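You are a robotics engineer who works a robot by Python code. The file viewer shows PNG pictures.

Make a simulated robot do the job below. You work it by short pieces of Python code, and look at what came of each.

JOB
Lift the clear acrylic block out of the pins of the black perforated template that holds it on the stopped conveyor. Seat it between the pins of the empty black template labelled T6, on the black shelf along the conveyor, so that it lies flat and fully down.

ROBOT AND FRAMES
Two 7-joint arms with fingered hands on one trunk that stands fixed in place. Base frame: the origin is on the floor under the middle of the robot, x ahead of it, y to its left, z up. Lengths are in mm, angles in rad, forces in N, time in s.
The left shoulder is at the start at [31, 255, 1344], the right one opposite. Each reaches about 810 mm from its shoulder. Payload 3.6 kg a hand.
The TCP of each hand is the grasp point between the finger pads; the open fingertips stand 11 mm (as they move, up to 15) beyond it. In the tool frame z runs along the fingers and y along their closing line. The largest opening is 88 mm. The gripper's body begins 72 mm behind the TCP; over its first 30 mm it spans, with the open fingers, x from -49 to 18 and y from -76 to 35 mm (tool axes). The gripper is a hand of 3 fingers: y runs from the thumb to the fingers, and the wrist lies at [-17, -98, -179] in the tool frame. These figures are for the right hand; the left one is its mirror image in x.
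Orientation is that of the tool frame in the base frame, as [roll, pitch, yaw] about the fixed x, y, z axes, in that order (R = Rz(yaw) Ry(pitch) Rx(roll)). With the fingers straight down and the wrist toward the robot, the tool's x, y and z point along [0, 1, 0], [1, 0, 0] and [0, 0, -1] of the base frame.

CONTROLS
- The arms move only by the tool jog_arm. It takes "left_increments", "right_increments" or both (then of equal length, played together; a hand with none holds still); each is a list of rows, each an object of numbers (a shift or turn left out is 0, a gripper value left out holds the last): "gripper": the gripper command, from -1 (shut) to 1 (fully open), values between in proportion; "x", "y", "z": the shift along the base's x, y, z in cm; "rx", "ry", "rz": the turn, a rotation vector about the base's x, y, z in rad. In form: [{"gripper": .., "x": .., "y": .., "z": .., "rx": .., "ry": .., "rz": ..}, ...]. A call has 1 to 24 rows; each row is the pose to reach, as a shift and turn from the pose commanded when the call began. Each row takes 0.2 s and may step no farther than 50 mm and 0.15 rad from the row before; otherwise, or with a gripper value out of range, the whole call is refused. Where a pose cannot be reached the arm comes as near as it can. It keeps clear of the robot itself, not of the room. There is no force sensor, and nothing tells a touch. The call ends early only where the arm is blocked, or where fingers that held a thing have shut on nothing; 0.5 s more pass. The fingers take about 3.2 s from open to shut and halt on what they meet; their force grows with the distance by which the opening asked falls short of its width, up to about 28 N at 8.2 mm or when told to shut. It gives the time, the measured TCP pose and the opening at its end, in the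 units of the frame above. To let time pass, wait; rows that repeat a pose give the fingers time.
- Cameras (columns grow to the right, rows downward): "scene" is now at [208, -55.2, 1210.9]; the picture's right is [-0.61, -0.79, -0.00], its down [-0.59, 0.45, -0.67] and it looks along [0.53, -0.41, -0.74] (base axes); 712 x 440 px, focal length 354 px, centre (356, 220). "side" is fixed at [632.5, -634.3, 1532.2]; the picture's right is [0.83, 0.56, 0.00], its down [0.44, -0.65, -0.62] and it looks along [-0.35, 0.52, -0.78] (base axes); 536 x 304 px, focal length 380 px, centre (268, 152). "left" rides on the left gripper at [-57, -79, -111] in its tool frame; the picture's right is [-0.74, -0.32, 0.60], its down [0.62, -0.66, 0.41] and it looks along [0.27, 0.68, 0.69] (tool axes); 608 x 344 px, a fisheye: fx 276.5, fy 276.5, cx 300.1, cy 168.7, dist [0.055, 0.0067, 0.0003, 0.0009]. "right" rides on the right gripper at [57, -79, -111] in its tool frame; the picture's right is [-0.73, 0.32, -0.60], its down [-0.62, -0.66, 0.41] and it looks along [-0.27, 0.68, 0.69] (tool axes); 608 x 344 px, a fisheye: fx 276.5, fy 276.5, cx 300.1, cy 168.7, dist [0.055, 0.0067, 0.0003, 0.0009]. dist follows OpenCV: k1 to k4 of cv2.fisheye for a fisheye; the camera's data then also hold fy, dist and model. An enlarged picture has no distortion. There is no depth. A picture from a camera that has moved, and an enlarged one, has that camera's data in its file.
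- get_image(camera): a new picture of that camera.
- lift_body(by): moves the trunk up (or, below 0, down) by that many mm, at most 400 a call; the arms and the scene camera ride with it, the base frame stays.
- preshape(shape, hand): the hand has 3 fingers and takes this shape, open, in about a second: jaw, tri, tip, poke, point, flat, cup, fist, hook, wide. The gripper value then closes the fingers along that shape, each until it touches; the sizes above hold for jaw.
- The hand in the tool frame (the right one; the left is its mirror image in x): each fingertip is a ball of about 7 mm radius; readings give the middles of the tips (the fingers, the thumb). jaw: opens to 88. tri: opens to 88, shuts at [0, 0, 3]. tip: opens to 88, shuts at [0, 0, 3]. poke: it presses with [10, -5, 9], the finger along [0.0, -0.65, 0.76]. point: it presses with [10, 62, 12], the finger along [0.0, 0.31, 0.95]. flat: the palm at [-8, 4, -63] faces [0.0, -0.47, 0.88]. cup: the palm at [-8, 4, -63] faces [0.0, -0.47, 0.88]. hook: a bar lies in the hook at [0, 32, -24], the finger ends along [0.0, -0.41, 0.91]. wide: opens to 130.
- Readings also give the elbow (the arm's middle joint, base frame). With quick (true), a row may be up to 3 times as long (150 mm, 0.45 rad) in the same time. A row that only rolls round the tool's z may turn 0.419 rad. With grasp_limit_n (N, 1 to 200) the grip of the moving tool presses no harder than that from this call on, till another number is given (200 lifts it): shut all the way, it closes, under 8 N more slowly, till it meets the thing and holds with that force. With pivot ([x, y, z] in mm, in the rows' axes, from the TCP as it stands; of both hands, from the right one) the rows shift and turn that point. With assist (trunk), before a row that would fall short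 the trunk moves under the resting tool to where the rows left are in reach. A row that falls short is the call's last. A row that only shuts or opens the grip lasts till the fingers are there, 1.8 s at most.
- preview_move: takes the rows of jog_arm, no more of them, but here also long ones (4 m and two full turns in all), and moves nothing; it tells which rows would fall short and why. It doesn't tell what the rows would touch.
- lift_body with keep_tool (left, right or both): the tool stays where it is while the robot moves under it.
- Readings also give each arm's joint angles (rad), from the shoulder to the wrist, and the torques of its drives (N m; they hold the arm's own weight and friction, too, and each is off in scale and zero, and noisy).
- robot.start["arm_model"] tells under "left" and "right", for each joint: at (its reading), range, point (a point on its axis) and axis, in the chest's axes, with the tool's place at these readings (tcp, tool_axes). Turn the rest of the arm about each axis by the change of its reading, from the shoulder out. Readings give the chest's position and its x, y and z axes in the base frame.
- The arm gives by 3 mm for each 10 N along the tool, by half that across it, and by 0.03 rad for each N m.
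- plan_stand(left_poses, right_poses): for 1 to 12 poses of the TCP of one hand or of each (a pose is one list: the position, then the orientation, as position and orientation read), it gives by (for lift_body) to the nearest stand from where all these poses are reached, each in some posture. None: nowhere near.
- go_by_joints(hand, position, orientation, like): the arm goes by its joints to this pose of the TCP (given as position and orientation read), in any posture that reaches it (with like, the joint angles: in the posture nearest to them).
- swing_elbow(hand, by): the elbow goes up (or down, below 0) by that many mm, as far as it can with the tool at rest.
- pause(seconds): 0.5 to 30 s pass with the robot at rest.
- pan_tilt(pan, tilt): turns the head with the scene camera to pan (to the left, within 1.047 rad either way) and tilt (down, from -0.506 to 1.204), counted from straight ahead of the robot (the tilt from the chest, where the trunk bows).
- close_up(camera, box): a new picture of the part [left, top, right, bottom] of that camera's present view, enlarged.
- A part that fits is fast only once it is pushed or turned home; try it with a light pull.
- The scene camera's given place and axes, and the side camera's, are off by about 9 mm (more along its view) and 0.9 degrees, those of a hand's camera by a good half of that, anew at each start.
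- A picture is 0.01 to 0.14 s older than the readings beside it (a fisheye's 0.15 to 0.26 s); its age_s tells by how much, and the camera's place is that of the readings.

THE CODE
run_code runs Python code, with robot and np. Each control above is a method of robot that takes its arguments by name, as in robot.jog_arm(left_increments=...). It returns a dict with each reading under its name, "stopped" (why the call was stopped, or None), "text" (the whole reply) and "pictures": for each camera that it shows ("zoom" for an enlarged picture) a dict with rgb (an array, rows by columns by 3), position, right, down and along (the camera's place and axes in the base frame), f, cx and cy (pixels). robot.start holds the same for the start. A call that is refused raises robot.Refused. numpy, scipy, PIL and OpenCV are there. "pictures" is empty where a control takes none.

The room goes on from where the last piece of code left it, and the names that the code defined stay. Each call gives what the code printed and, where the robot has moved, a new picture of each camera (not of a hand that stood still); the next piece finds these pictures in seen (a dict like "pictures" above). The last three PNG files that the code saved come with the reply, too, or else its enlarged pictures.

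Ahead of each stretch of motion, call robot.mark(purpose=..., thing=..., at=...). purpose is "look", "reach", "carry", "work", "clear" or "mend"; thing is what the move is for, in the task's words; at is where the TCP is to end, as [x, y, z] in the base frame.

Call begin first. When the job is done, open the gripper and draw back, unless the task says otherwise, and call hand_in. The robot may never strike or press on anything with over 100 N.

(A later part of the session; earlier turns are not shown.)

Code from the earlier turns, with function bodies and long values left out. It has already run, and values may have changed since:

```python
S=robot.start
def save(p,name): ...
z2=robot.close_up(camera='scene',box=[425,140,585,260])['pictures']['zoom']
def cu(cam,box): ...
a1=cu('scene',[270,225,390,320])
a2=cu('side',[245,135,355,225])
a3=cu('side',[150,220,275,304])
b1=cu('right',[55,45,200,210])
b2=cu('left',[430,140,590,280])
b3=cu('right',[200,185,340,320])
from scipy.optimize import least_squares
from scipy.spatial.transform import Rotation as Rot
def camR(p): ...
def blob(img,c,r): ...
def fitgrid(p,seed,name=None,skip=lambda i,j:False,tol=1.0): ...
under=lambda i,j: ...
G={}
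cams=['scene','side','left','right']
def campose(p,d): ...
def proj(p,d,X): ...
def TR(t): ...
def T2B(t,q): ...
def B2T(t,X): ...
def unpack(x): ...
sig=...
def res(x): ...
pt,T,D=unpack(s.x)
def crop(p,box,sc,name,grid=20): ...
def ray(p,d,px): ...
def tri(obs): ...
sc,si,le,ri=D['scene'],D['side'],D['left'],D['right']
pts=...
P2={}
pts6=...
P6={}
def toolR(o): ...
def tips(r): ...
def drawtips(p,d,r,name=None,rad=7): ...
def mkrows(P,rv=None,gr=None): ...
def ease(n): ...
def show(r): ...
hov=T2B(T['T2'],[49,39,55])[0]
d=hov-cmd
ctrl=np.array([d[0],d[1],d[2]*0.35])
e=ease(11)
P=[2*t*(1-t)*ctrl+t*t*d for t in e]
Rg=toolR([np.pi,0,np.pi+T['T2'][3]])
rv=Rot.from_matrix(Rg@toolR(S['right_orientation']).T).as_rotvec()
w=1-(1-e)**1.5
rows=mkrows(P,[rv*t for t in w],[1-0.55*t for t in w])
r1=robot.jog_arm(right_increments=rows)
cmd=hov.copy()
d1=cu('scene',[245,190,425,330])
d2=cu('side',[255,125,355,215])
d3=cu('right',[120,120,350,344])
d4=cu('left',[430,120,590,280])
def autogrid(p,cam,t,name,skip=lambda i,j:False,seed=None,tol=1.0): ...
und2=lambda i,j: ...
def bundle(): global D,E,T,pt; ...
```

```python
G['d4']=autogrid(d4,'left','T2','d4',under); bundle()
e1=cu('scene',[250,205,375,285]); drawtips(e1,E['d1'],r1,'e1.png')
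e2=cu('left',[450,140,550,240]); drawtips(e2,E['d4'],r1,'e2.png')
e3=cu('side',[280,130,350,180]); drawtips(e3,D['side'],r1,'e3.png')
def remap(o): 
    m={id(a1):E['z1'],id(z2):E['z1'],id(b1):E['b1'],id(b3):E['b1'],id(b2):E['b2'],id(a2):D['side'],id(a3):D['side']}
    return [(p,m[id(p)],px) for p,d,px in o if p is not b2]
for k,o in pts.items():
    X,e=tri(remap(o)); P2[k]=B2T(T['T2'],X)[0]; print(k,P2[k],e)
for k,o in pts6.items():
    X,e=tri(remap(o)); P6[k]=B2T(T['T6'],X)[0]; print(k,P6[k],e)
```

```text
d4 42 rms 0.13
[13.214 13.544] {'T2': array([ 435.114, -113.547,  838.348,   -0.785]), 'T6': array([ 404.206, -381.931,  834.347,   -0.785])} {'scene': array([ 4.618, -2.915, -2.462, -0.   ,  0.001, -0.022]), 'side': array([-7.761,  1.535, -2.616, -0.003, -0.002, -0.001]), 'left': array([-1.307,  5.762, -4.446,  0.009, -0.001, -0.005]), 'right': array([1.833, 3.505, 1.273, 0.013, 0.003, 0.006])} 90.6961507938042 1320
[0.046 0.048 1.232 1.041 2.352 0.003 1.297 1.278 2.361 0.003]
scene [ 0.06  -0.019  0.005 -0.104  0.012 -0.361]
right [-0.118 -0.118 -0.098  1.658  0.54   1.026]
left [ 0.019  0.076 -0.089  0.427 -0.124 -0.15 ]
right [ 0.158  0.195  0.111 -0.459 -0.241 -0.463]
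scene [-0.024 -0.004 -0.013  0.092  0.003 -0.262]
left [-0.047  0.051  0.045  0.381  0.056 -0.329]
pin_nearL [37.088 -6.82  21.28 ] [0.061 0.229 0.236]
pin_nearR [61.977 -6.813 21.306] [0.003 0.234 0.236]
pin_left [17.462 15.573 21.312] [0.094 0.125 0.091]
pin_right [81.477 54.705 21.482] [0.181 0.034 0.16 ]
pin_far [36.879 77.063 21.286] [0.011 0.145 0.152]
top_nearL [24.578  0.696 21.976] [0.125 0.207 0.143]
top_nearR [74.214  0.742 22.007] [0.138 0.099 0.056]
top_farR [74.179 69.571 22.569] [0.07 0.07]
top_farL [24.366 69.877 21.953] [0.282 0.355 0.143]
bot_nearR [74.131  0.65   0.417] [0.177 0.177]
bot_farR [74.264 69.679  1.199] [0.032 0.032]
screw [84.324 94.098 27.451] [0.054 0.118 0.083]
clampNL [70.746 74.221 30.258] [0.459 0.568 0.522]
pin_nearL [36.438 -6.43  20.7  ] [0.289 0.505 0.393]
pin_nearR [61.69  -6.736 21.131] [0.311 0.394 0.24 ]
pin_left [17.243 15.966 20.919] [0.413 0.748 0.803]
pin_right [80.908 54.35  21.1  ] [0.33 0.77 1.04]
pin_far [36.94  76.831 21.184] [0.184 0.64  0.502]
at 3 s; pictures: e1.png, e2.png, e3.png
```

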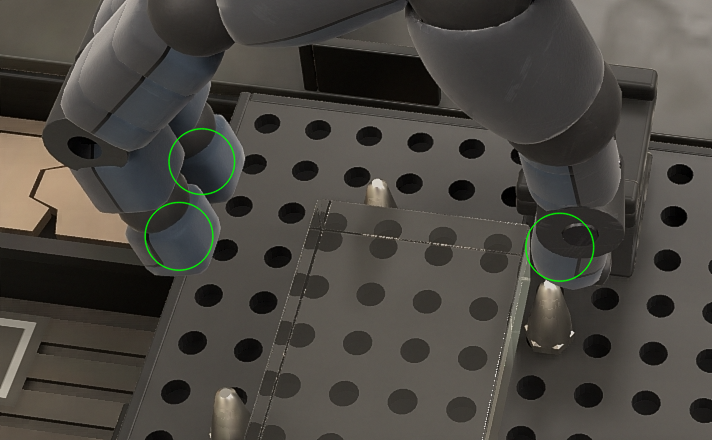

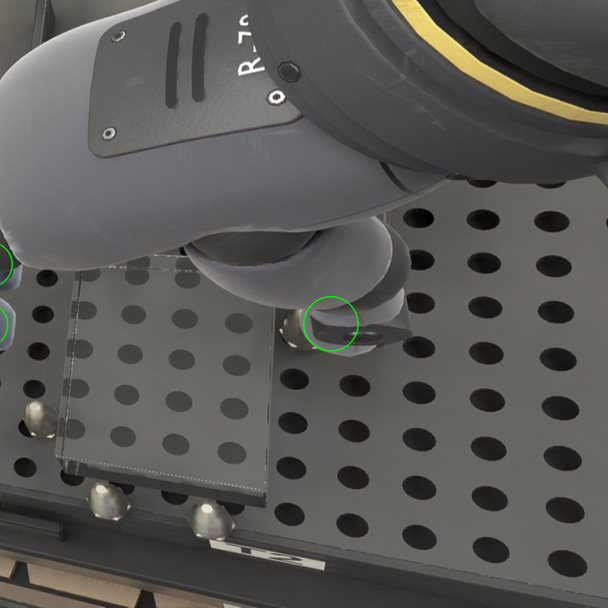

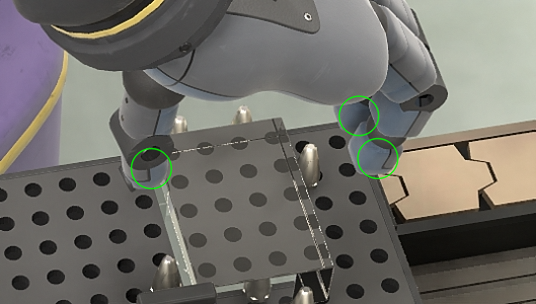

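```python
tgt=T2B(T['T2'],[49.0,40.0,17.5])[0]
d=tgt-np.array(r1['right_position']); print(d)
e=ease(5); lat=np.minimum(1,e*2.2)
robot.mark(purpose='reach',thing='clear acrylic block',at=tgt.tolist())
r2=robot.jog_arm(right_increments=mkrows([[d[0]*a,d[1]*a,d[2]*t] for a,t in zip(lat,e)])); cmd=cmd+d; show(r2)
print(B2T(T['T2'],tips(r2)),B2T(T['T2'],r2['right_position']))
f1=cu('scene',[260,215,400,320]); f2=cu('side',[265,135,350,205]); f3=cu('right',[170,110,400,344])
drawtips(f1,E['d1'],r2,'d1.png');drawtips(f2,D['side'],r2,'d2.png');drawtips(f3,E['d3'],r2,'d3.png')
```

```text
[ -2.023  -1.882 -40.452]
stopped None
clock 4.7
right_position [427.9, -173.7, 855.3]
right_orientation [3.141, -0.002, 2.357]
right_gripper_width 63.7
right_fingertips [[9.7, 38.4, 2.9], [-10.2, 39.2, 2.6], [0.6, -39.7, 2.3]]
right_joint angles [0.325, 0.581, -0.744, 1.616, 0.75, -0.827, -0.204]
right_joint torques [7.44, 2.5, 3.54, 5.68, 0.05, 0.69, 0.07]
right_elbow [130.8, -410.0, 1091.2]
chest position [13.0, -0.9, 1343.2]
[[ 9.254 27.693 14.095]
 [ 8.446 47.593 14.355]
 [87.351 36.824 14.63 ]] [[47.652 37.413 16.952]]
at 5 s; pictures: scene, right, side, d1.png, d2.png, d3.png
```

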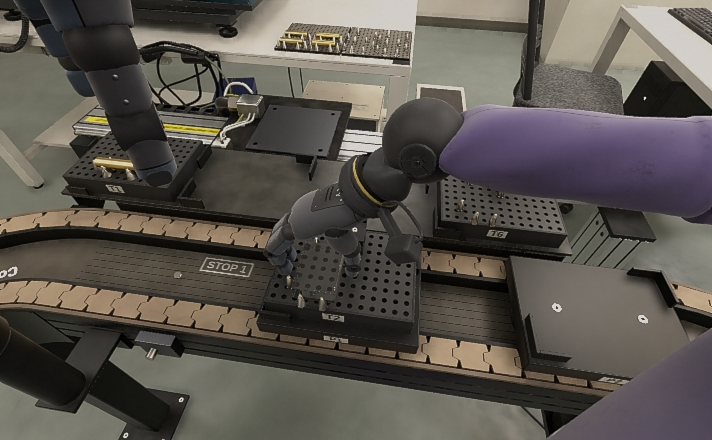

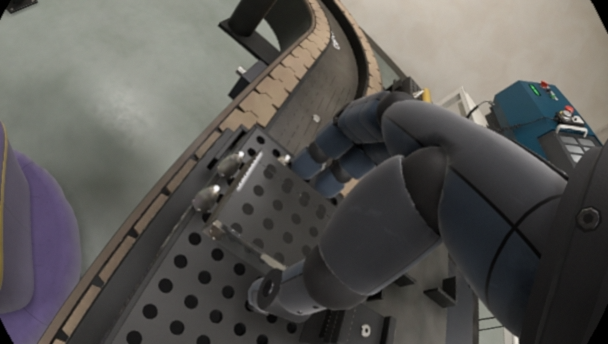

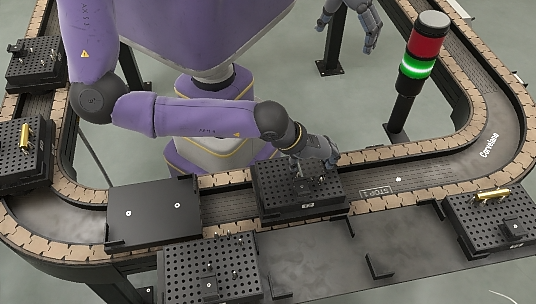

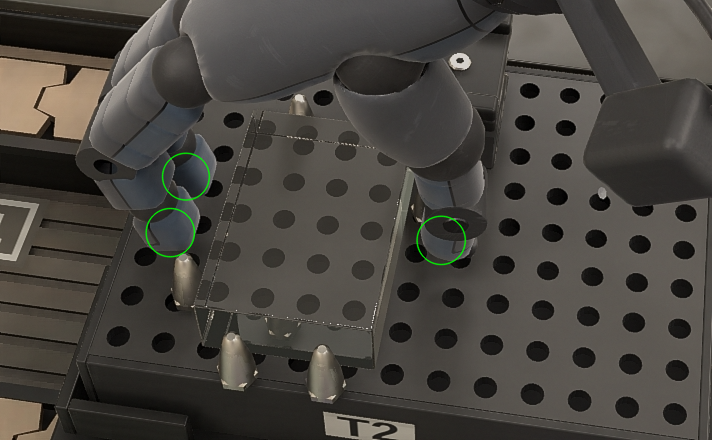

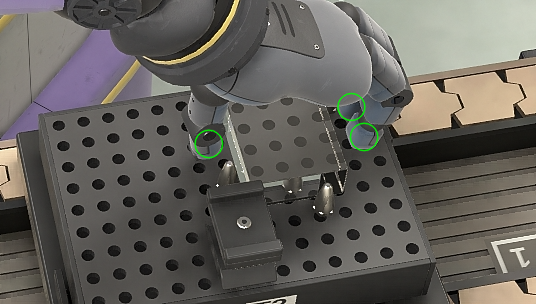

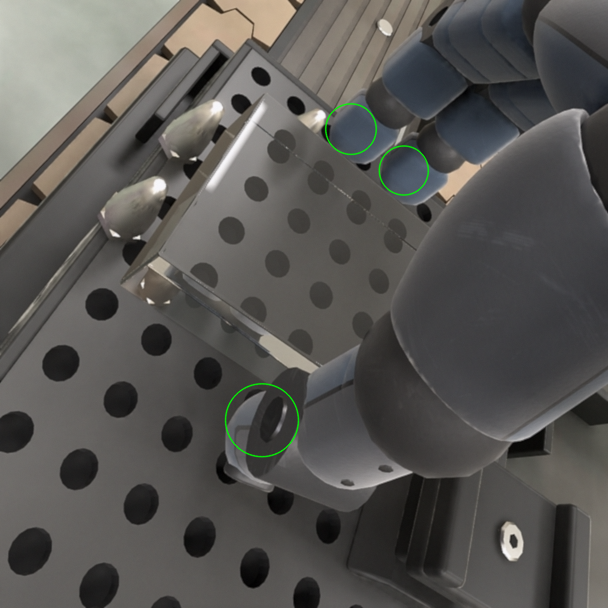

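```python
G['f3']=autogrid(f3,'right','T2','f3',und2); bundle()
print(B2T(T['T2'],r2['right_position']))
tgt=T2B(T['T2'],[49.2,40.2,17.0])[0]
d=tgt-np.array(r2['right_position']); d[2]=0; print(d)
robot.mark(purpose='reach',thing='clear acrylic block',at=tgt.tolist())
r3=robot.jog_arm(right_increments=mkrows([d,d],gr=[0.4,-1]),grasp_limit_n=15); cmd=cmd+d; show(r3)
print(B2T(T['T2'],tips(r3)),B2T(T['T2'],r3['right_position']))
g1=cu('scene',[260,215,400,320]); g2=cu('side',[265,135,350,205]); g3=cu('right',[170,110,400,344])
drawtips(g1,E['d1'],r3,'d1.png');drawtips(g2,D['side'],r3,'d2.png');drawtips(g3,E['d3'],r3,'d3.png')
```

```text
f3 13 rms 0.1
[13.287 13.619] {'T2': array([ 437.28 , -113.223,  835.989,   -0.785]), 'T6': array([ 406.151, -383.081,  831.973,   -0.785])} {'scene': array([ 3.533, -2.941, -2.042, -0.   ,  0.001, -0.022]), 'side': array([-6.622,  3.674, -6.21 , -0.003, -0.002, -0.   ]), 'left': array([-1.889,  5.095, -3.183,  0.009, -0.001, -0.005]), 'right': array([2.304, 3.525, 2.658, 0.013, 0.004, 0.006])} 98.00996946774748 1352
[0.037 0.038 1.037 0.999 2.198 0.003 1.149 1.146 2.204 0.003]
scene [ 0.058 -0.021  0.005 -0.108  0.015 -0.359]
right [-0.064 -0.052 -0.11   1.603  0.283  1.034]
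left [ 0.011  0.067 -0.078  0.432 -0.115 -0.148]
right [ 0.04   0.739  0.751 -0.786 -0.511 -0.616]
scene [-0.03  -0.002 -0.012  0.097  0.004 -0.26 ]
left [-0.053  0.045  0.046  0.396  0.047 -0.327]
right [ 0.074 -0.61  -0.615  0.377  0.562  0.154]
[[49.405 36.119 19.311]]
[ 3.031 -2.74   0.   ]
stopped None
clock 6.4
right_position [431.6, -178.5, 855.5]
right_orientation [3.141, -0.002, 2.357]
right_gripper_width 43.8
right_fingertips [[9.7, 28.8, 3.3], [-10.7, 28.7, 3.0], [0.0, -31.8, 3.0]]
right_joint angles [0.332, 0.585, -0.744, 1.604, 0.764, -0.822, -0.216]
right_joint torques [7.86, 2.21, 3.63, 5.59, 0.18, 0.68, 0.05]
right_elbow [130.3, -409.7, 1093.0]
chest position [13.1, -0.9, 1343.2]
[[21.387 32.406 16.247]
 [21.476 52.807 16.506]
 [81.982 42.141 16.492]] [[50.184 42.129 19.511]]
at 6 s; pictures: scene, right, side, d1.png, d2.png, d3.png
```

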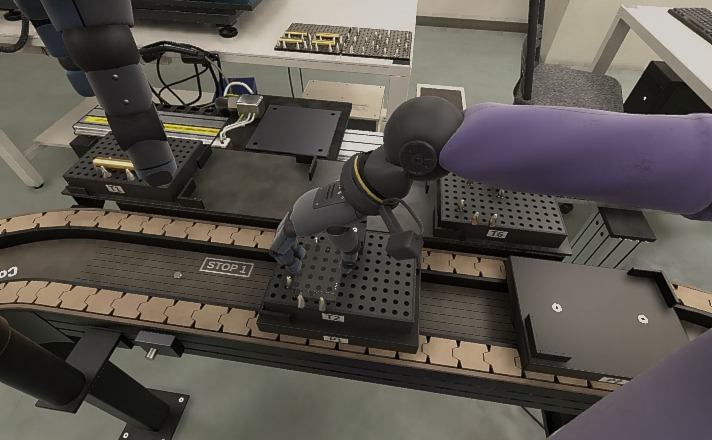

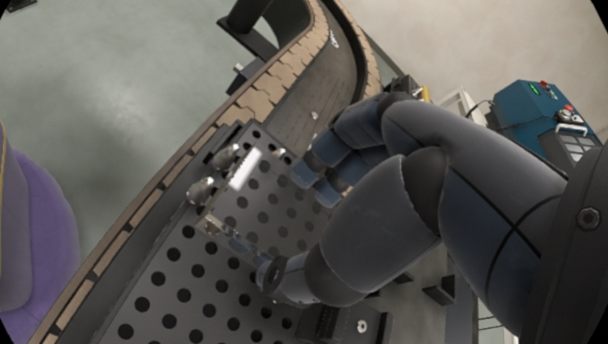

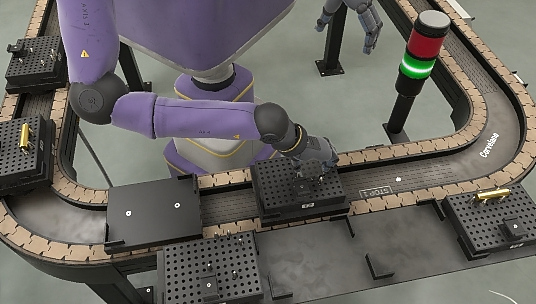

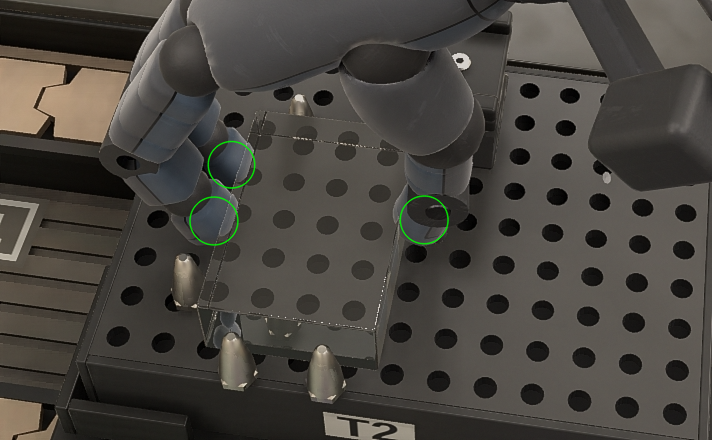

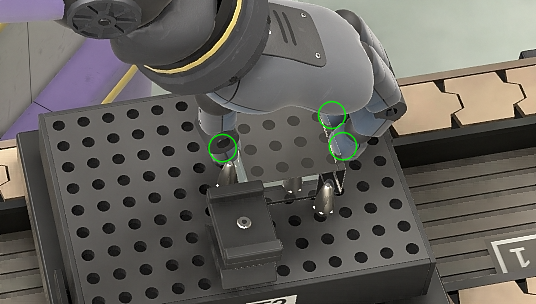

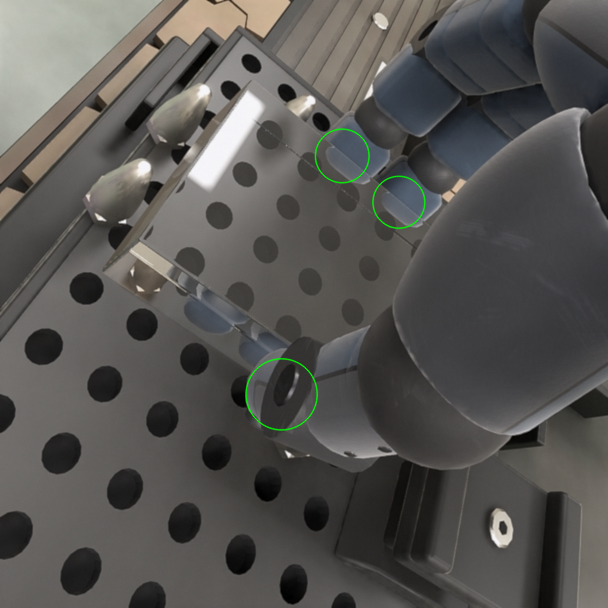

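```python
G['g3']=autogrid(g3,'right','T2','g3',und2)
robot.mark(purpose='carry',thing='clear acrylic block',at=(np.array(r3['right_position'])+[0,0,50]).tolist())
r4=robot.jog_arm(right_increments=mkrows([[0,0,z] for z in (2,7,15,27,40,50)])); cmd=cmd+[0,0,50]; show(r4)
print(B2T(T['T2'],tips(r4)),B2T(T['T2'],r4['right_position']),B2T(T['T2'],cmd))
i1=cu('scene',[250,190,390,295]); i2=cu('side',[265,125,350,195]); i3=cu('right',[170,110,400,344]); i4=cu('left',[430,120,590,280])
save(i1,'d1.png');save(i2,'d2.png');save(i3,'d3.png')
```

```text
g3 15 rms 0.33
stopped None
clock 8.1
right_position [432.3, -178.0, 905.9]
right_orientation [3.141, -0.001, 2.357]
right_gripper_width 43.8
right_fingertips [[9.7, 28.8, 3.3], [-10.7, 28.7, 3.0], [0.0, -31.8, 3.0]]
right_joint angles [0.354, 0.637, -0.71, 1.761, 0.766, -0.949, -0.131]
right_joint torques [8.06, 2.65, 4.1, 6.16, 0.12, 0.62, 0.11]
right_elbow [136.0, -424.9, 1101.2]
chest position [13.1, -1.0, 1343.2]
[[20.539 32.551 66.638]
 [20.627 52.951 66.917]
 [81.134 42.286 66.892]] [[49.335 42.271 69.911]] [[50.74  44.111 68.293]]
at 8 s; pictures: scene, right, side, d1.png, d2.png, d3.png
```

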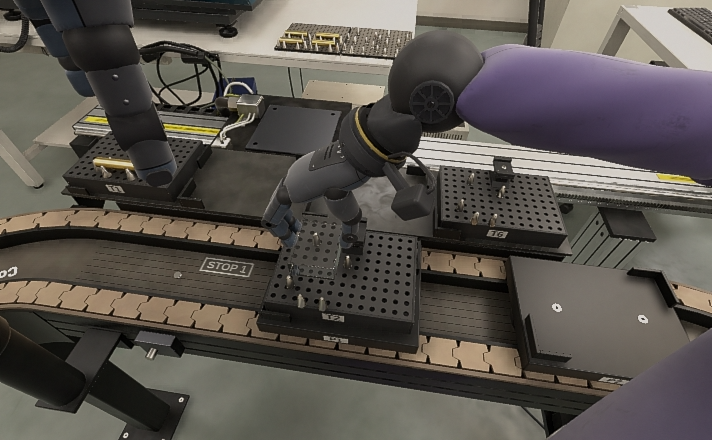

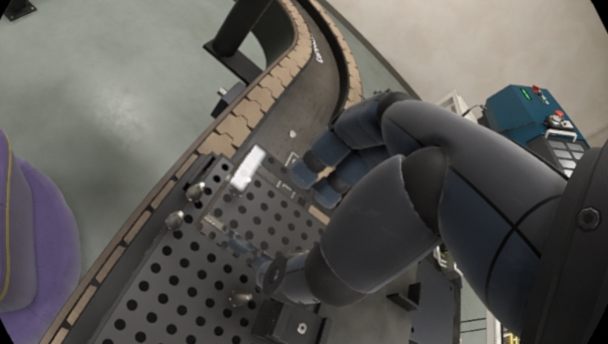

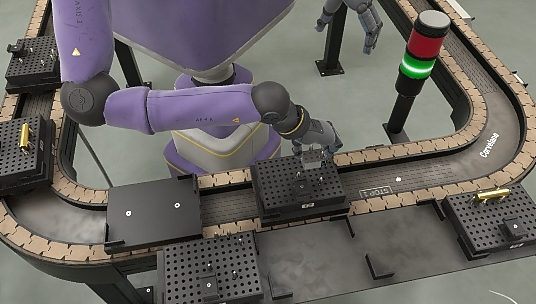

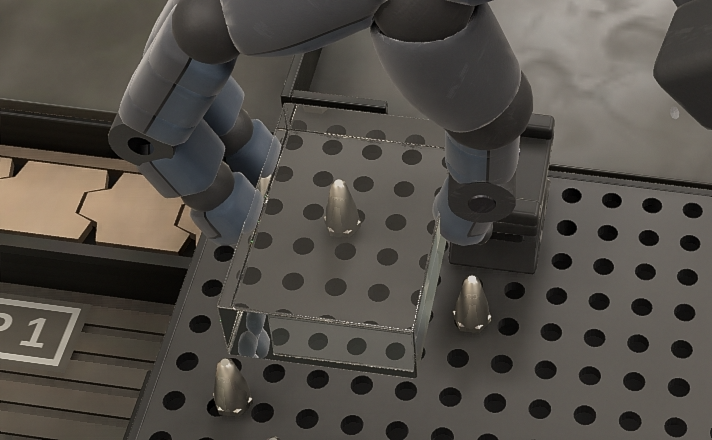

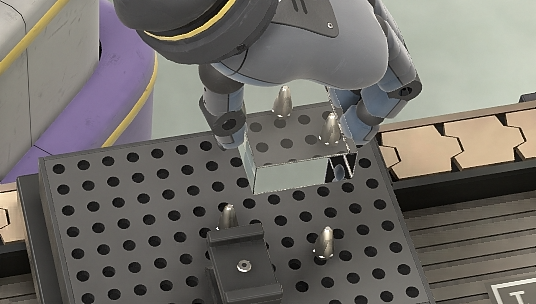

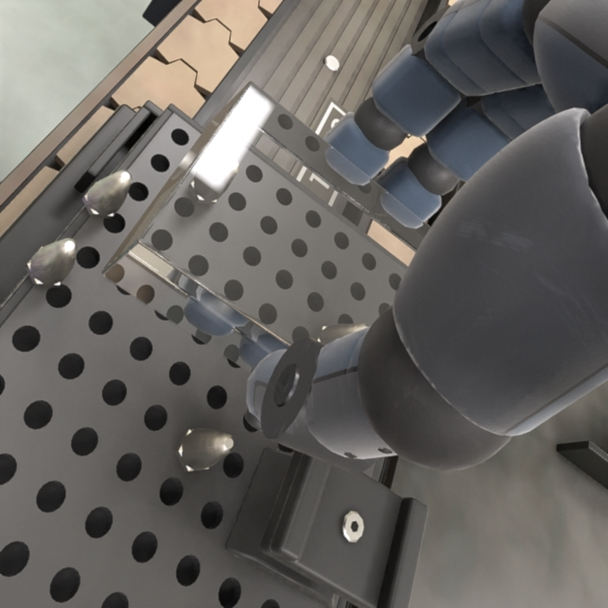

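```python
hov6=T2B(T['T6'],[49.6,42.0,52])[0]
d=hov6-cmd; print(d)
c1=np.array([d[0]*0.15,d[1]*0.15,18]); c2=np.array([d[0],d[1],18]); e=ease(11)
P=[3*t*(1-t)**2*c1+3*t*t*(1-t)*c2+t**3*d for t in e]
print(np.linalg.norm(np.diff(P,axis=0),axis=1).max())
if np.linalg.norm(np.diff(P,axis=0),axis=1).max()>48:
    P=[3*t*(1-t)**2*c1+3*t*t*(1-t)*c2+t**3*d for t in ease(13)]
robot.mark(purpose='carry',thing='clear acrylic block',at=hov6.tolist())
r5=robot.jog_arm(right_increments=mkrows(P)); cmd=cmd+d; show(r5)
print(B2T(T['T6'],r5['right_position']),B2T(T['T6'],cmd))
j1=cu('scene',[425,130,575,250]); j2=cu('side',[150,200,275,304]); j3=cu('right',[170,110,400,344])
save(j1,'d1.png');save(j2,'d2.png');save(j3,'d3.png')
```

```text
[ -31.812 -267.559  -20.31 ]
50.61993665614758
stopped None
clock 11.2
right_position [401.5, -447.3, 884.9]
right_orientation [3.14, -0.002, 2.357]
right_gripper_width 43.8
right_fingertips [[9.7, 28.8, 3.3], [-10.7, 28.7, 3.0], [0.0, -31.8, 3.0]]
right_joint angles [0.14, 1.052, -0.456, 1.401, 1.676, -0.778, -1.052]
right_joint torques [6.83, 7.71, 4.89, 2.59, 0.46, 0.19, 0.02]
right_elbow [74.3, -516.2, 1183.0]
chest position [14.1, -2.4, 1342.7]
[[48.711 42.106 52.927]] [[49.6 42.  52. ]]
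at 11 s; pictures: scene, right, side, d1.png, d2.png, d3.png
```

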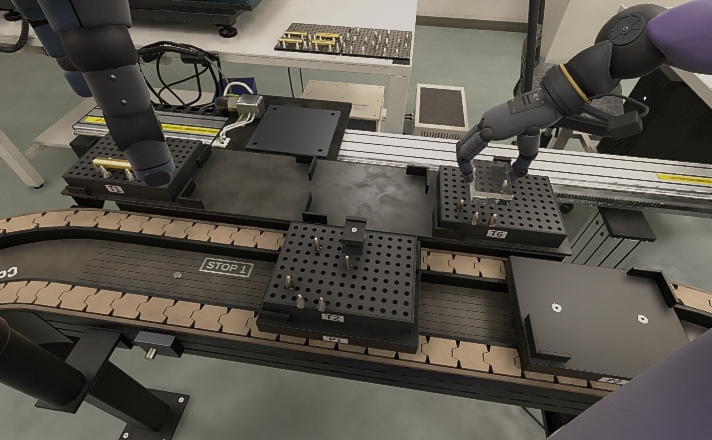

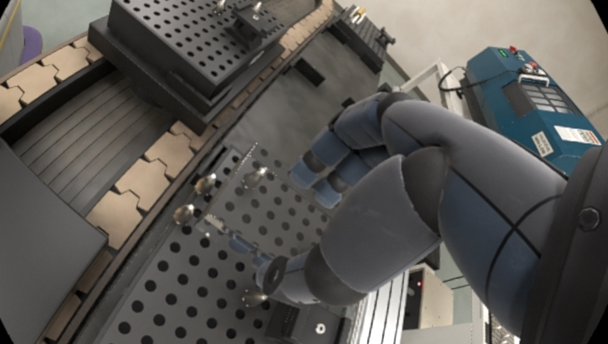

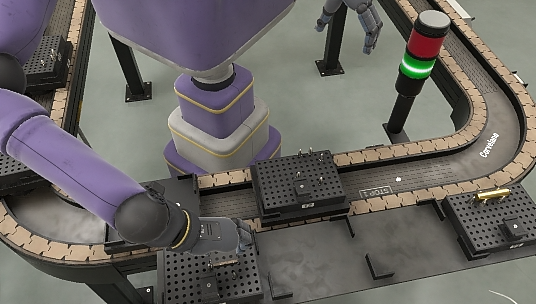

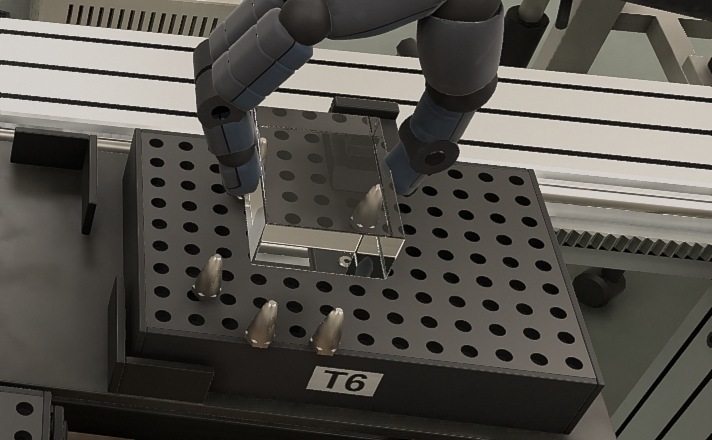

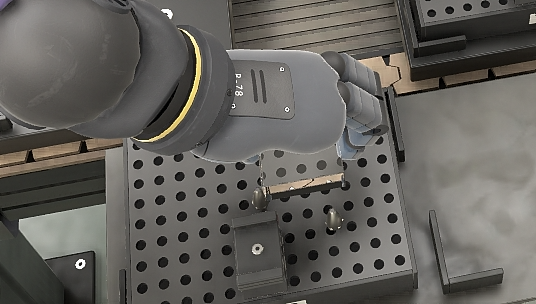

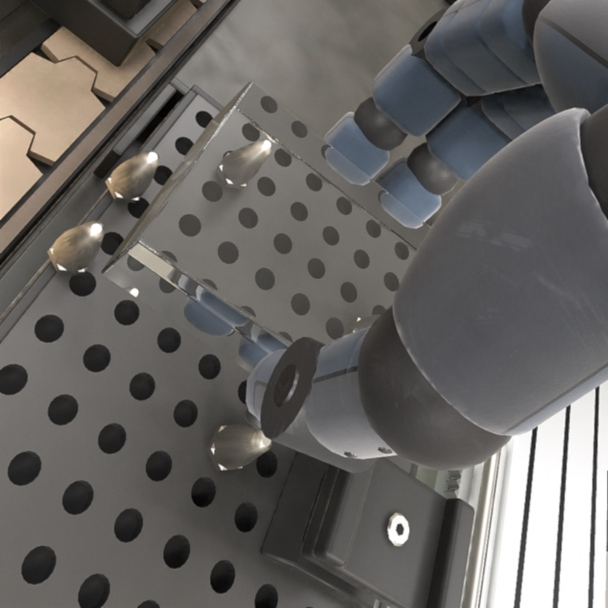

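```python
sk=lambda i,j:(i<=5 and j>=1)
G['j3']=autogrid(j3,'right','T6','j3',sk)
G['j1']=autogrid(j1,'scene','T6','j1',lambda i,j:(3<=i<=8 and j>=3))
G['j2']=autogrid(j2,'side','T6','j2',lambda i,j:(2<=i<=6 and j<=5))
G['i3']=autogrid(i3,'right','T2','i3',lambda i,j:(i<=4 and j>=1))
def pnp(k):
    c,t,p,o,H=G[k]; ij=np.array(list(o),float); X=T2B(T[t],np.c_[ij*pt,np.zeros(len(ij))])
    s=least_squares(lambda d:(proj(p,d,X)-np.array(list(o.values()))).ravel(),D[c],x_scale='jac',loss='soft_l1',f_scale=0.2)
    cc,R=campose(p,s.x); print(k,'cam in template',B2T(T[t],cc)[0],'rot',Rot.from_matrix(TR(T[t]).T@R).as_rotvec(),'rms',np.sqrt((s.fun**2).mean()).round(2))
    return s.x
dd={k:pnp(k) for k in ('g3','f3','i3','j3','j1','j2','z1','b1','a2')}
def tcp_in_T(k,r):
    c,t,p,o,H=G[k]; c0,R0=campose(p,D['right']); q=R0.T@(np.array(r['right_position'])-c0)
    c1,R1=campose(p,dd[k]); return B2T(T[t],c1+R1@q)[0], Rot.from_matrix(TR(T[t]).T@R1@R0.T@toolR(r['right_orientation'])@Rg.T@TR(T[t])).as_rotvec()
for k,r in (('f3',r2),('g3',r3),('i3',r4),('j3',r5)): print(k,tcp_in_T(k,r),B2T(T[G[k][1]],r['right_position']))
crop(j1,(225,90,425,300),5,'c1.png'); crop(j2,(240,130,370,235),7,'c2.png'); crop(j3,(80,60,300,310),4,'c3.png')
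```

```text
Traceback (most recent call last):
  File "code17", line 3, in <module>
    G['j3']=autogrid(j3,'right','T6','j3',sk)
            ~~~~~~~~^^^^^^^^^^^^^^^^^^^^^^^^^
  File "code11", line 6, in autogrid
    return (cam,t,p)+fitgrid(p,seed,name,skip,tol)
                     ~~~~~~~^^^^^^^^^^^^^^^^^^^^^^
  File "code4", line 39, in fitgrid
    H,m=cv2.findHomography(np.array(list(out),float),np.array(list(out.values())),cv2.RANSAC,tol)
        ~~~~~~~~~~~~~~~~~~^^^^^^^^^^^^^^^^^^^^^^^^^^^^^^^^^^^^^^^^^^^^^^^^^^^^^^^^^^^^^^^^^^^^^^^
cv2.error: OpenCV(4.12.0) /io/opencv/modules/calib3d/src/fundam.cpp:383: error: (-5:Bad argument) The input arrays should be 2D or 3D point sets in function 'findHomography'
at 11 s; pictures: none, as the robot has not moved
```

```python
for k in [(0,0),(5,0),(6,0),(7,0),(6,3),(8,4)]: print(k,proj(j3,D['right'],T2B(T['T6'],[k[0]*pt[0],k[1]*pt[1],0]))[0])
G['j3']=autogrid(j3,'right','T6','j3',sk,seed={(0,0):(204,118),(1,0):(184,145),(6,0):(49,328),(7,0):(12,379),(6,3):(185,413),(8,4):(146,548),(7,5):(245,517)})
G['j1']=autogrid(j1,'scene','T6','j1',lambda i,j:(3<=i<=8 and j>=3))
G['j2']=autogrid(j2,'side','T6','j2',lambda i,j:(2<=i<=6 and j<=5))
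G['i3']=autogrid(i3,'right','T2','i3',lambda i,j:(i<=4 and j>=1))
def pnp(k):
    c,t,p,o,H=G[k]; ij=np.array(list(o),float); X=T2B(T[t],np.c_[ij*pt,np.zeros(len(ij))])
    s=least_squares(lambda d:(proj(p,d,X)-np.array(list(o.values()))).ravel(),D[c],x_scale='jac',loss='soft_l1',f_scale=0.2)
    cc,R=campose(p,s.x); print(k,'cam in template',B2T(T[t],cc)[0],'rot',Rot.from_matrix(TR(T[t]).T@R).as_rotvec(),'rms',np.sqrt((s.fun**2).mean()).round(2))
    return s.x
dd={k:pnp(k) for k in ('g3','f3','i3','j3','j1','j2','z1','b1','a2','d3')}
def tcp_in_T(k,r):
    c,t,p,o,H=G[k]; c0,R0=campose(p,D['right']); q=R0.T@(np.array(r['right_position'])-c0)
    c1,R1=campose(p,dd[k]); return B2T(T[t],c1+R1@q)[0], Rot.from_matrix(TR(T[t]).T@R1@R0.T@toolR(r['right_orientation'])@Rg.T@TR(T[t])).as_rotvec()
for k,r in (('d3',r1),('f3',r2),('g3',r3),('i3',r4),('j3',r5)): print(k,tcp_in_T(k,r),B2T(T[G[k][1]],r['right_position']))
crop(j1,(225,90,425,300),5,'c1.png'); crop(j2,(240,130,370,235),7,'c2.png'); crop(j3,(80,60,300,310),4,'c3.png')
```

```text
(0, 0) [201.831 114.012]
(5, 0) [ 77.964 278.483]
(6, 0) [ 43.935 323.666]
(7, 0) [  5.388 374.85 ]
(6, 3) [181.89  409.705]
(8, 4) [172.508 548.822]
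Traceback (most recent call last):
  File "code18", line 3, in <module>
    G['j3']=autogrid(j3,'right','T6','j3',sk,seed={(0,0):(204,118),(1,0):(184,145),(6,0):(49,328),(7,0):(12,379),(6,3):(185,413),(8,4):(146,548),(7,5):(245,517)})
            ~~~~~~~~^^^^^^^^^^^^^^^^^^^^^^^^^^^^^^^^^^^^^^^^^^^^^^^^^^^^^^^^^^^^^^^^^^^^^^^^^^^^^^^^^^^^^^^^^^^^^^^^^^^^^^^^^^^^^^^^^^^^^^^^^^^^^^^^^^^^^^^^^^^^^^
  File "code11", line 6, in autogrid
    return (cam,t,p)+fitgrid(p,seed,name,skip,tol)
                     ~~~~~~~^^^^^^^^^^^^^^^^^^^^^^
  File "code4", line 39, in fitgrid
    H,m=cv2.findHomography(np.array(list(out),float),np.array(list(out.values())),cv2.RANSAC,tol)
        ~~~~~~~~~~~~~~~~~~^^^^^^^^^^^^^^^^^^^^^^^^^^^^^^^^^^^^^^^^^^^^^^^^^^^^^^^^^^^^^^^^^^^^^^^
cv2.error: OpenCV(4.12.0) /io/opencv/modules/calib3d/src/fundam.cpp:390: error: (-28:Unknown error code -28) The input arrays should have at least 4 corresponding point sets to calculate Homography in function 'findHomography'
at 11 s; pictures: none, as the robot has not moved
```

```python
G['j3']=autogrid(j3,'right','T6','j3',sk,seed={(0,0):(204,118),(1,0):(184,145),(6,0):(49,328),(7,0):(12,379),(6,3):(185,413),(8,4):(176,551),(7,5):(245,517)})
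G['j1']=autogrid(j1,'scene','T6','j1',lambda i,j:(3<=i<=8 and j>=3),seed={(0,0):(162,316),(12,0):(573,363),(0,8):(156,143),(12,8):(516,180)})
G['j2']=autogrid(j2,'side','T6','j2',lambda i,j:(2<=i<=6 and j<=5))
G['i3']=autogrid(i3,'right','T2','i3',lambda i,j:(i<=4 and j>=1))
def pnp(k):
    c,t,p,o,H=G[k]; ij=np.array(list(o),float); X=T2B(T[t],np.c_[ij*pt,np.zeros(len(ij))])
    s=least_squares(lambda d:(proj(p,d,X)-np.array(list(o.values()))).ravel(),D[c],x_scale='jac',loss='soft_l1',f_scale=0.2)
    cc,R=campose(p,s.x); print(k,'cam in template',B2T(T[t],cc)[0],'rot',Rot.from_matrix(TR(T[t]).T@R).as_rotvec(),'rms',np.sqrt((s.fun**2).mean()).round(2))
    return s.x
dd={k:pnp(k) for k in ('g3','f3','i3','j3','j1','j2','z1','b1','a2','d3')}
def tcp_in_T(k,r):
    c,t,p,o,H=G[k]; c0,R0=campose(p,D['right']); q=R0.T@(np.array(r['right_position'])-c0)
    c1,R1=campose(p,dd[k]); return B2T(T[t],c1+R1@q)[0], Rot.from_matrix(TR(T[t]).T@R1@R0.T@toolR(r['right_orientation'])@Rg.T@TR(T[t])).as_rotvec()
for k,r in (('d3',r1),('f3',r2),('g3',r3),('i3',r4),('j3',r5)): print(k,tcp_in_T(k,r),B2T(T[G[k][1]],r['right_position']))
crop(j1,(225,90,425,300),5,'c1.png'); crop(j2,(240,130,370,235),7,'c2.png'); crop(j3,(80,60,300,310),4,'c3.png')
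```

```text
j3 16 rms 0.31
j1 71 rms 0.11
j2 55 rms 0.14
i3 20 rms 0.11
g3 cam in template [128.289 -12.    128.595] rot [-1.094 -2.046  0.128] rms 0.32
f3 cam in template [127.638 -16.146 129.662] rot [-1.095 -2.047  0.131] rms 0.09
i3 cam in template [128.228 -11.758 179.09 ] rot [-1.094 -2.046  0.129] rms 0.09
j3 cam in template [129.034 -14.414 162.116] rot [-1.091 -2.04   0.125] rms 0.29
j1 cam in template [ -88.547 -370.174  382.315] rot [-2.402 -0.181  0.048] rms 0.08
j2 cam in template [ 26.915 343.389 703.317] rot [-0.281 -2.895  1.006] rms 0.1
z1 cam in template [ 124.37  -201.942  378.405] rot [-2.402 -0.18   0.048] rms 0.07
b1 cam in template [292.515  12.9   307.907] rot [-1.805 -1.481 -0.265] rms 0.08
a2 cam in template [239.06  511.689 698.44 ] rot [-0.28  -2.896  1.007] rms 0.09
d3 cam in template [126.313 -14.878 168.133] rot [-1.095 -2.047  0.13 ] rms 0.1
d3 (array([48.066, 39.553, 59.442]), array([-0.001,  0.   ,  0.003])) [[47.991 38.806 60.311]]
f3 (array([49.331, 35.64 , 20.125]), array([-0.001,  0.001,  0.002])) [[49.405 36.119 19.311]]
g3 (array([51.27 , 41.615, 20.219]), array([-0.   ,  0.002,  0.003])) [[50.184 42.129 19.511]]
i3 (array([49.797, 42.102, 70.11 ]), array([-0.001,  0.002,  0.002])) [[49.335 42.271 69.911]]
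j3 (array([49.046, 40.356, 54.076]), array([0.003, 0.008, 0.001])) [[48.711 42.106 52.927]]
at 11 s; pictures: c1.png, c2.png, c3.png
```

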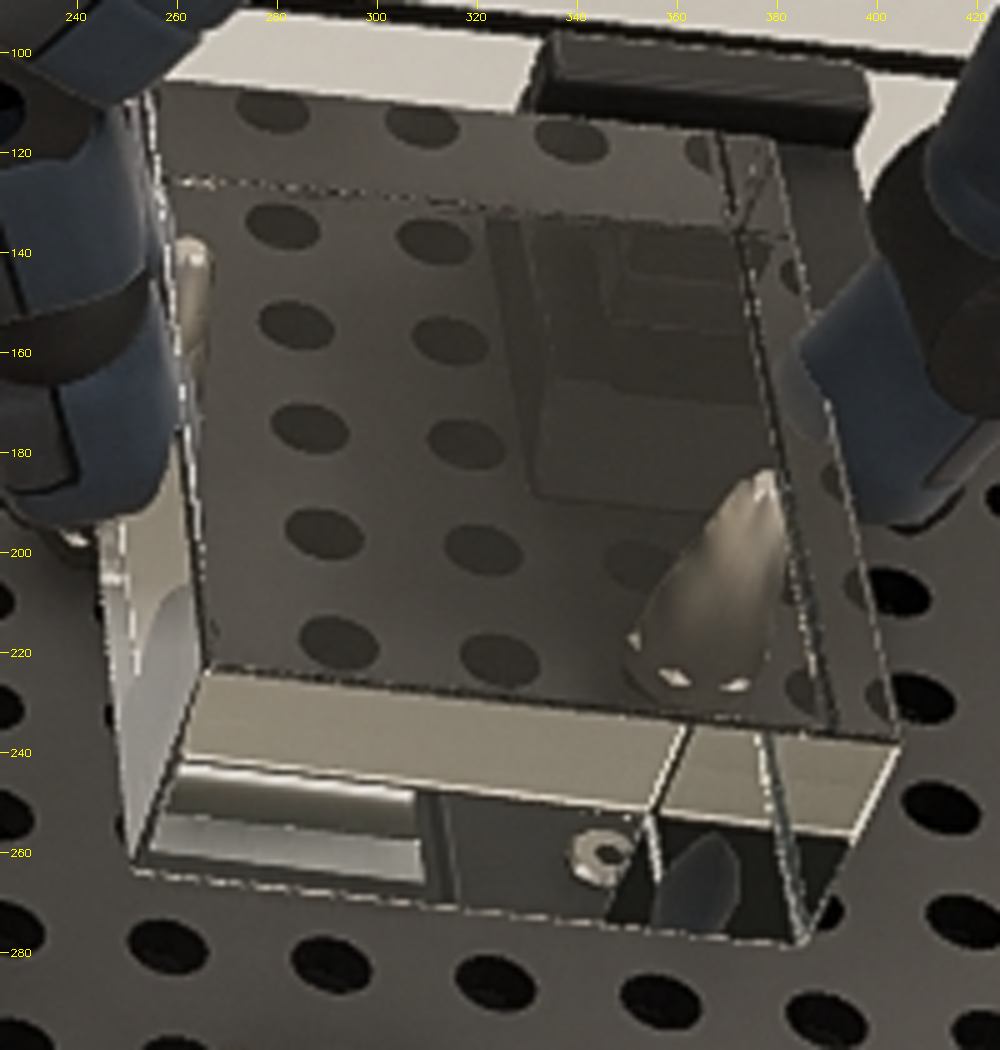

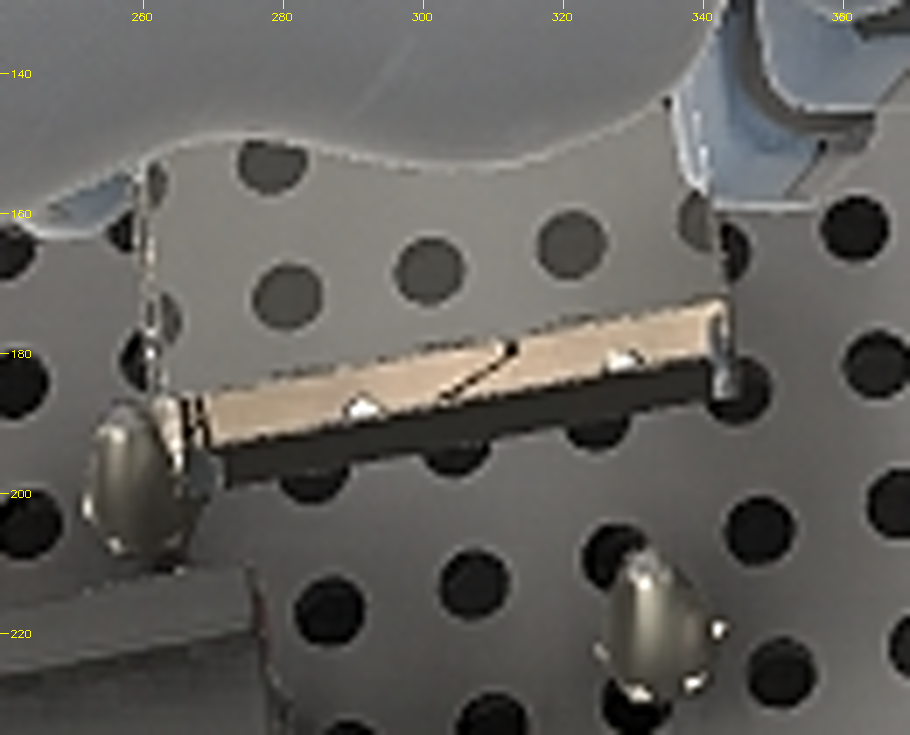

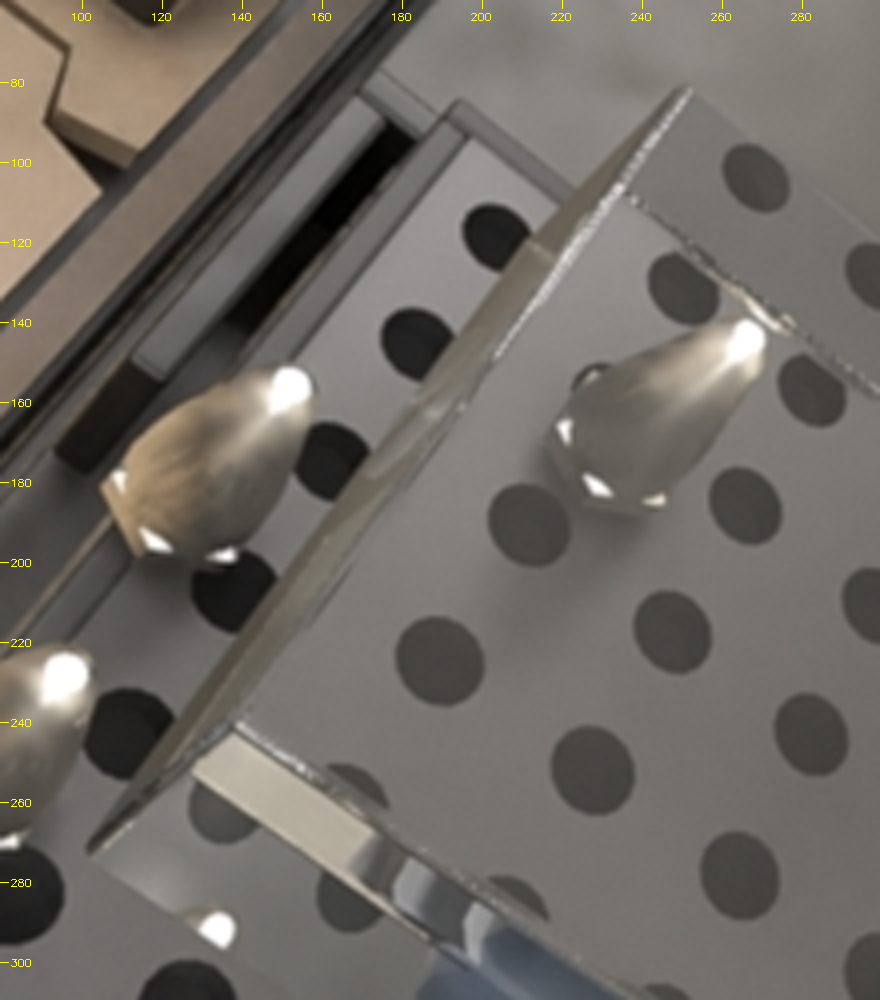

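```python
J1,J2,J3=dd['j1'],dd['j2'],dd['j3']
cs={'top_nearL':[(j1,J1,(266,223)),(j3,J3,(251,81))],
'top_nearR':[(j1,J1,(404.5,238)),(j3,J3,(138.5,240))],
'bot_nearR':[(j1,J1,(385,278.5)),(j3,J3,(101.5,273))],
'bot_nearL':[(j1,J1,(251,263.5)),(j3,J3,(211.5,119.5))],
'top_farL':[(j1,J1,(253.5,105.5)),(j2,J2,(343,172))],
'top_farR':[(j1,J1,(379,117)),(j2,J2,(262.5,186.5))]}
scl=pt[0]/13.214
for k,o in cs.items():
    X,e=tri(o); print(k,B2T(T['T6'],X)[0],e,(P2[k]*scl if k in P2 else ''))
for k,o in {'pin_nearL':[(j3,J3,(152,155)),(j1,J1,(273,302))],'pin_nearR':[(j3,J3,(96,228)),(j1,J1,(339,310))]}.items():
    X,e=tri(o); print(k,B2T(T['T6'],X)[0],e,P2[k]*scl)
print({k:(v*scl).round(1) for k,v in P2.items() if 'pin' in k})
```

```text
top_nearL [26.303 -1.116 55.782] [0.209 0.209] [24.713  0.7   22.097]
top_nearR [75.884 -1.27  55.983] [0.171 0.171] [74.622  0.746 22.127]
bot_nearR [75.893 -1.019 34.67 ] [0.086 0.086] [74.538  0.653  0.419]
bot_nearL [26.17 -1.21 34.83] [0.154 0.154] 
top_farL [26.595 68.86  55.985] [0.153 0.153] [24.5   70.261 22.074]
top_farR [75.657 68.768 56.599] [0.295 0.295] [74.587 69.953 22.693]
pin_nearL [37.344 -7.013 21.625] [0.009 0.009] [37.292 -6.858 21.397]
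pin_nearR [62.271 -6.809 21.165] [0.016 0.016] [62.318 -6.85  21.423]
{'pin_nearL': array([37.3, -6.9, 21.4]), 'pin_nearR': array([62.3, -6.9, 21.4]), 'pin_left': array([17.6, 15.7, 21.4]), 'pin_right': array([81.9, 55. , 21.6]), 'pin_far': array([37.1, 77.5, 21.4])}
at 11 s; pictures: none, as the robot has not moved
```

```python
d=TR(T['T6'])@np.array([-1.35,1.5,-23.0]); e=ease(5); lat=np.minimum(1,e*2.5)
robot.mark(purpose='carry',thing='clear acrylic block',at=(np.array(r5['right_position'])+d).tolist())
r6=robot.jog_arm(right_increments=mkrows([[d[0]*a,d[1]*a,d[2]*t] for a,t in zip(lat,e)])); cmd=cmd+d; show(r6)
print(B2T(T['T6'],r6['right_position']),B2T(T['T6'],cmd))
k1=cu('scene',[425,130,575,250]); k2=cu('side',[150,200,275,304]); k3=cu('right',[170,110,400,344])
def seedfrom(p,d,t): return {k:tuple(proj(p,d,T2B(T[t],[k[0]*pt[0],k[1]*pt[1],0]))[0]) for k in [(0,0),(8,0),(0,8),(8,8)]}
save(k3,'c3.png');crop(k1,(205,120,405,330),5,'c1.png'); crop(k2,(240,140,370,245),7,'c2.png')
G['k3']=autogrid(k3,'right','T6','k3',sk,seed=seedfrom(k3,J3,'T6')); dd['k3']=pnp('k3'); print(tcp_in_T('k3',r6))
```

```text
stopped None
clock 12.4
right_position [402.9, -445.1, 862.2]
right_orientation [3.14, -0.002, 2.357]
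right_gripper_width 43.8
right_fingertips [[9.7, 28.8, 3.3], [-10.7, 28.7, 3.0], [0.0, -31.8, 3.0]]
right_joint angles [0.162, 0.99, -0.466, 1.318, 1.672, -0.78, -1.117]
right_joint torques [6.88, 7.62, 4.73, 3.12, 0.51, 0.23, 0.07]
right_elbow [78.8, -509.8, 1165.4]
chest position [14.2, -2.4, 1342.7]
[[46.165 41.541 30.227]] [[48.25 43.5  29.  ]]
Traceback (most recent call last):
  File "code21", line 9, in <module>
    G['k3']=autogrid(k3,'right','T6','k3',sk,seed=seedfrom(k3,J3,'T6')); dd['k3']=pnp('k3'); print(tcp_in_T('k3',r6))
            ~~~~~~~~^^^^^^^^^^^^^^^^^^^^^^^^^^^^^^^^^^^^^^^^^^^^^^^^^^^
  File "code11", line 6, in autogrid
    return (cam,t,p)+fitgrid(p,seed,name,skip,tol)
                     ~~~~~~~^^^^^^^^^^^^^^^^^^^^^^
  File "code4", line 39, in fitgrid
    H,m=cv2.findHomography(np.array(list(out),float),np.array(list(out.values())),cv2.RANSAC,tol)
        ~~~~~~~~~~~~~~~~~~^^^^^^^^^^^^^^^^^^^^^^^^^^^^^^^^^^^^^^^^^^^^^^^^^^^^^^^^^^^^^^^^^^^^^^^
cv2.error: OpenCV(4.12.0) /io/opencv/modules/calib3d/src/fundam.cpp:383: error: (-5:Bad argument) The input arrays should be 2D or 3D point sets in function 'findHomography'
at 12 s; pictures: scene, right, side, c3.png, c1.png, c2.png
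```

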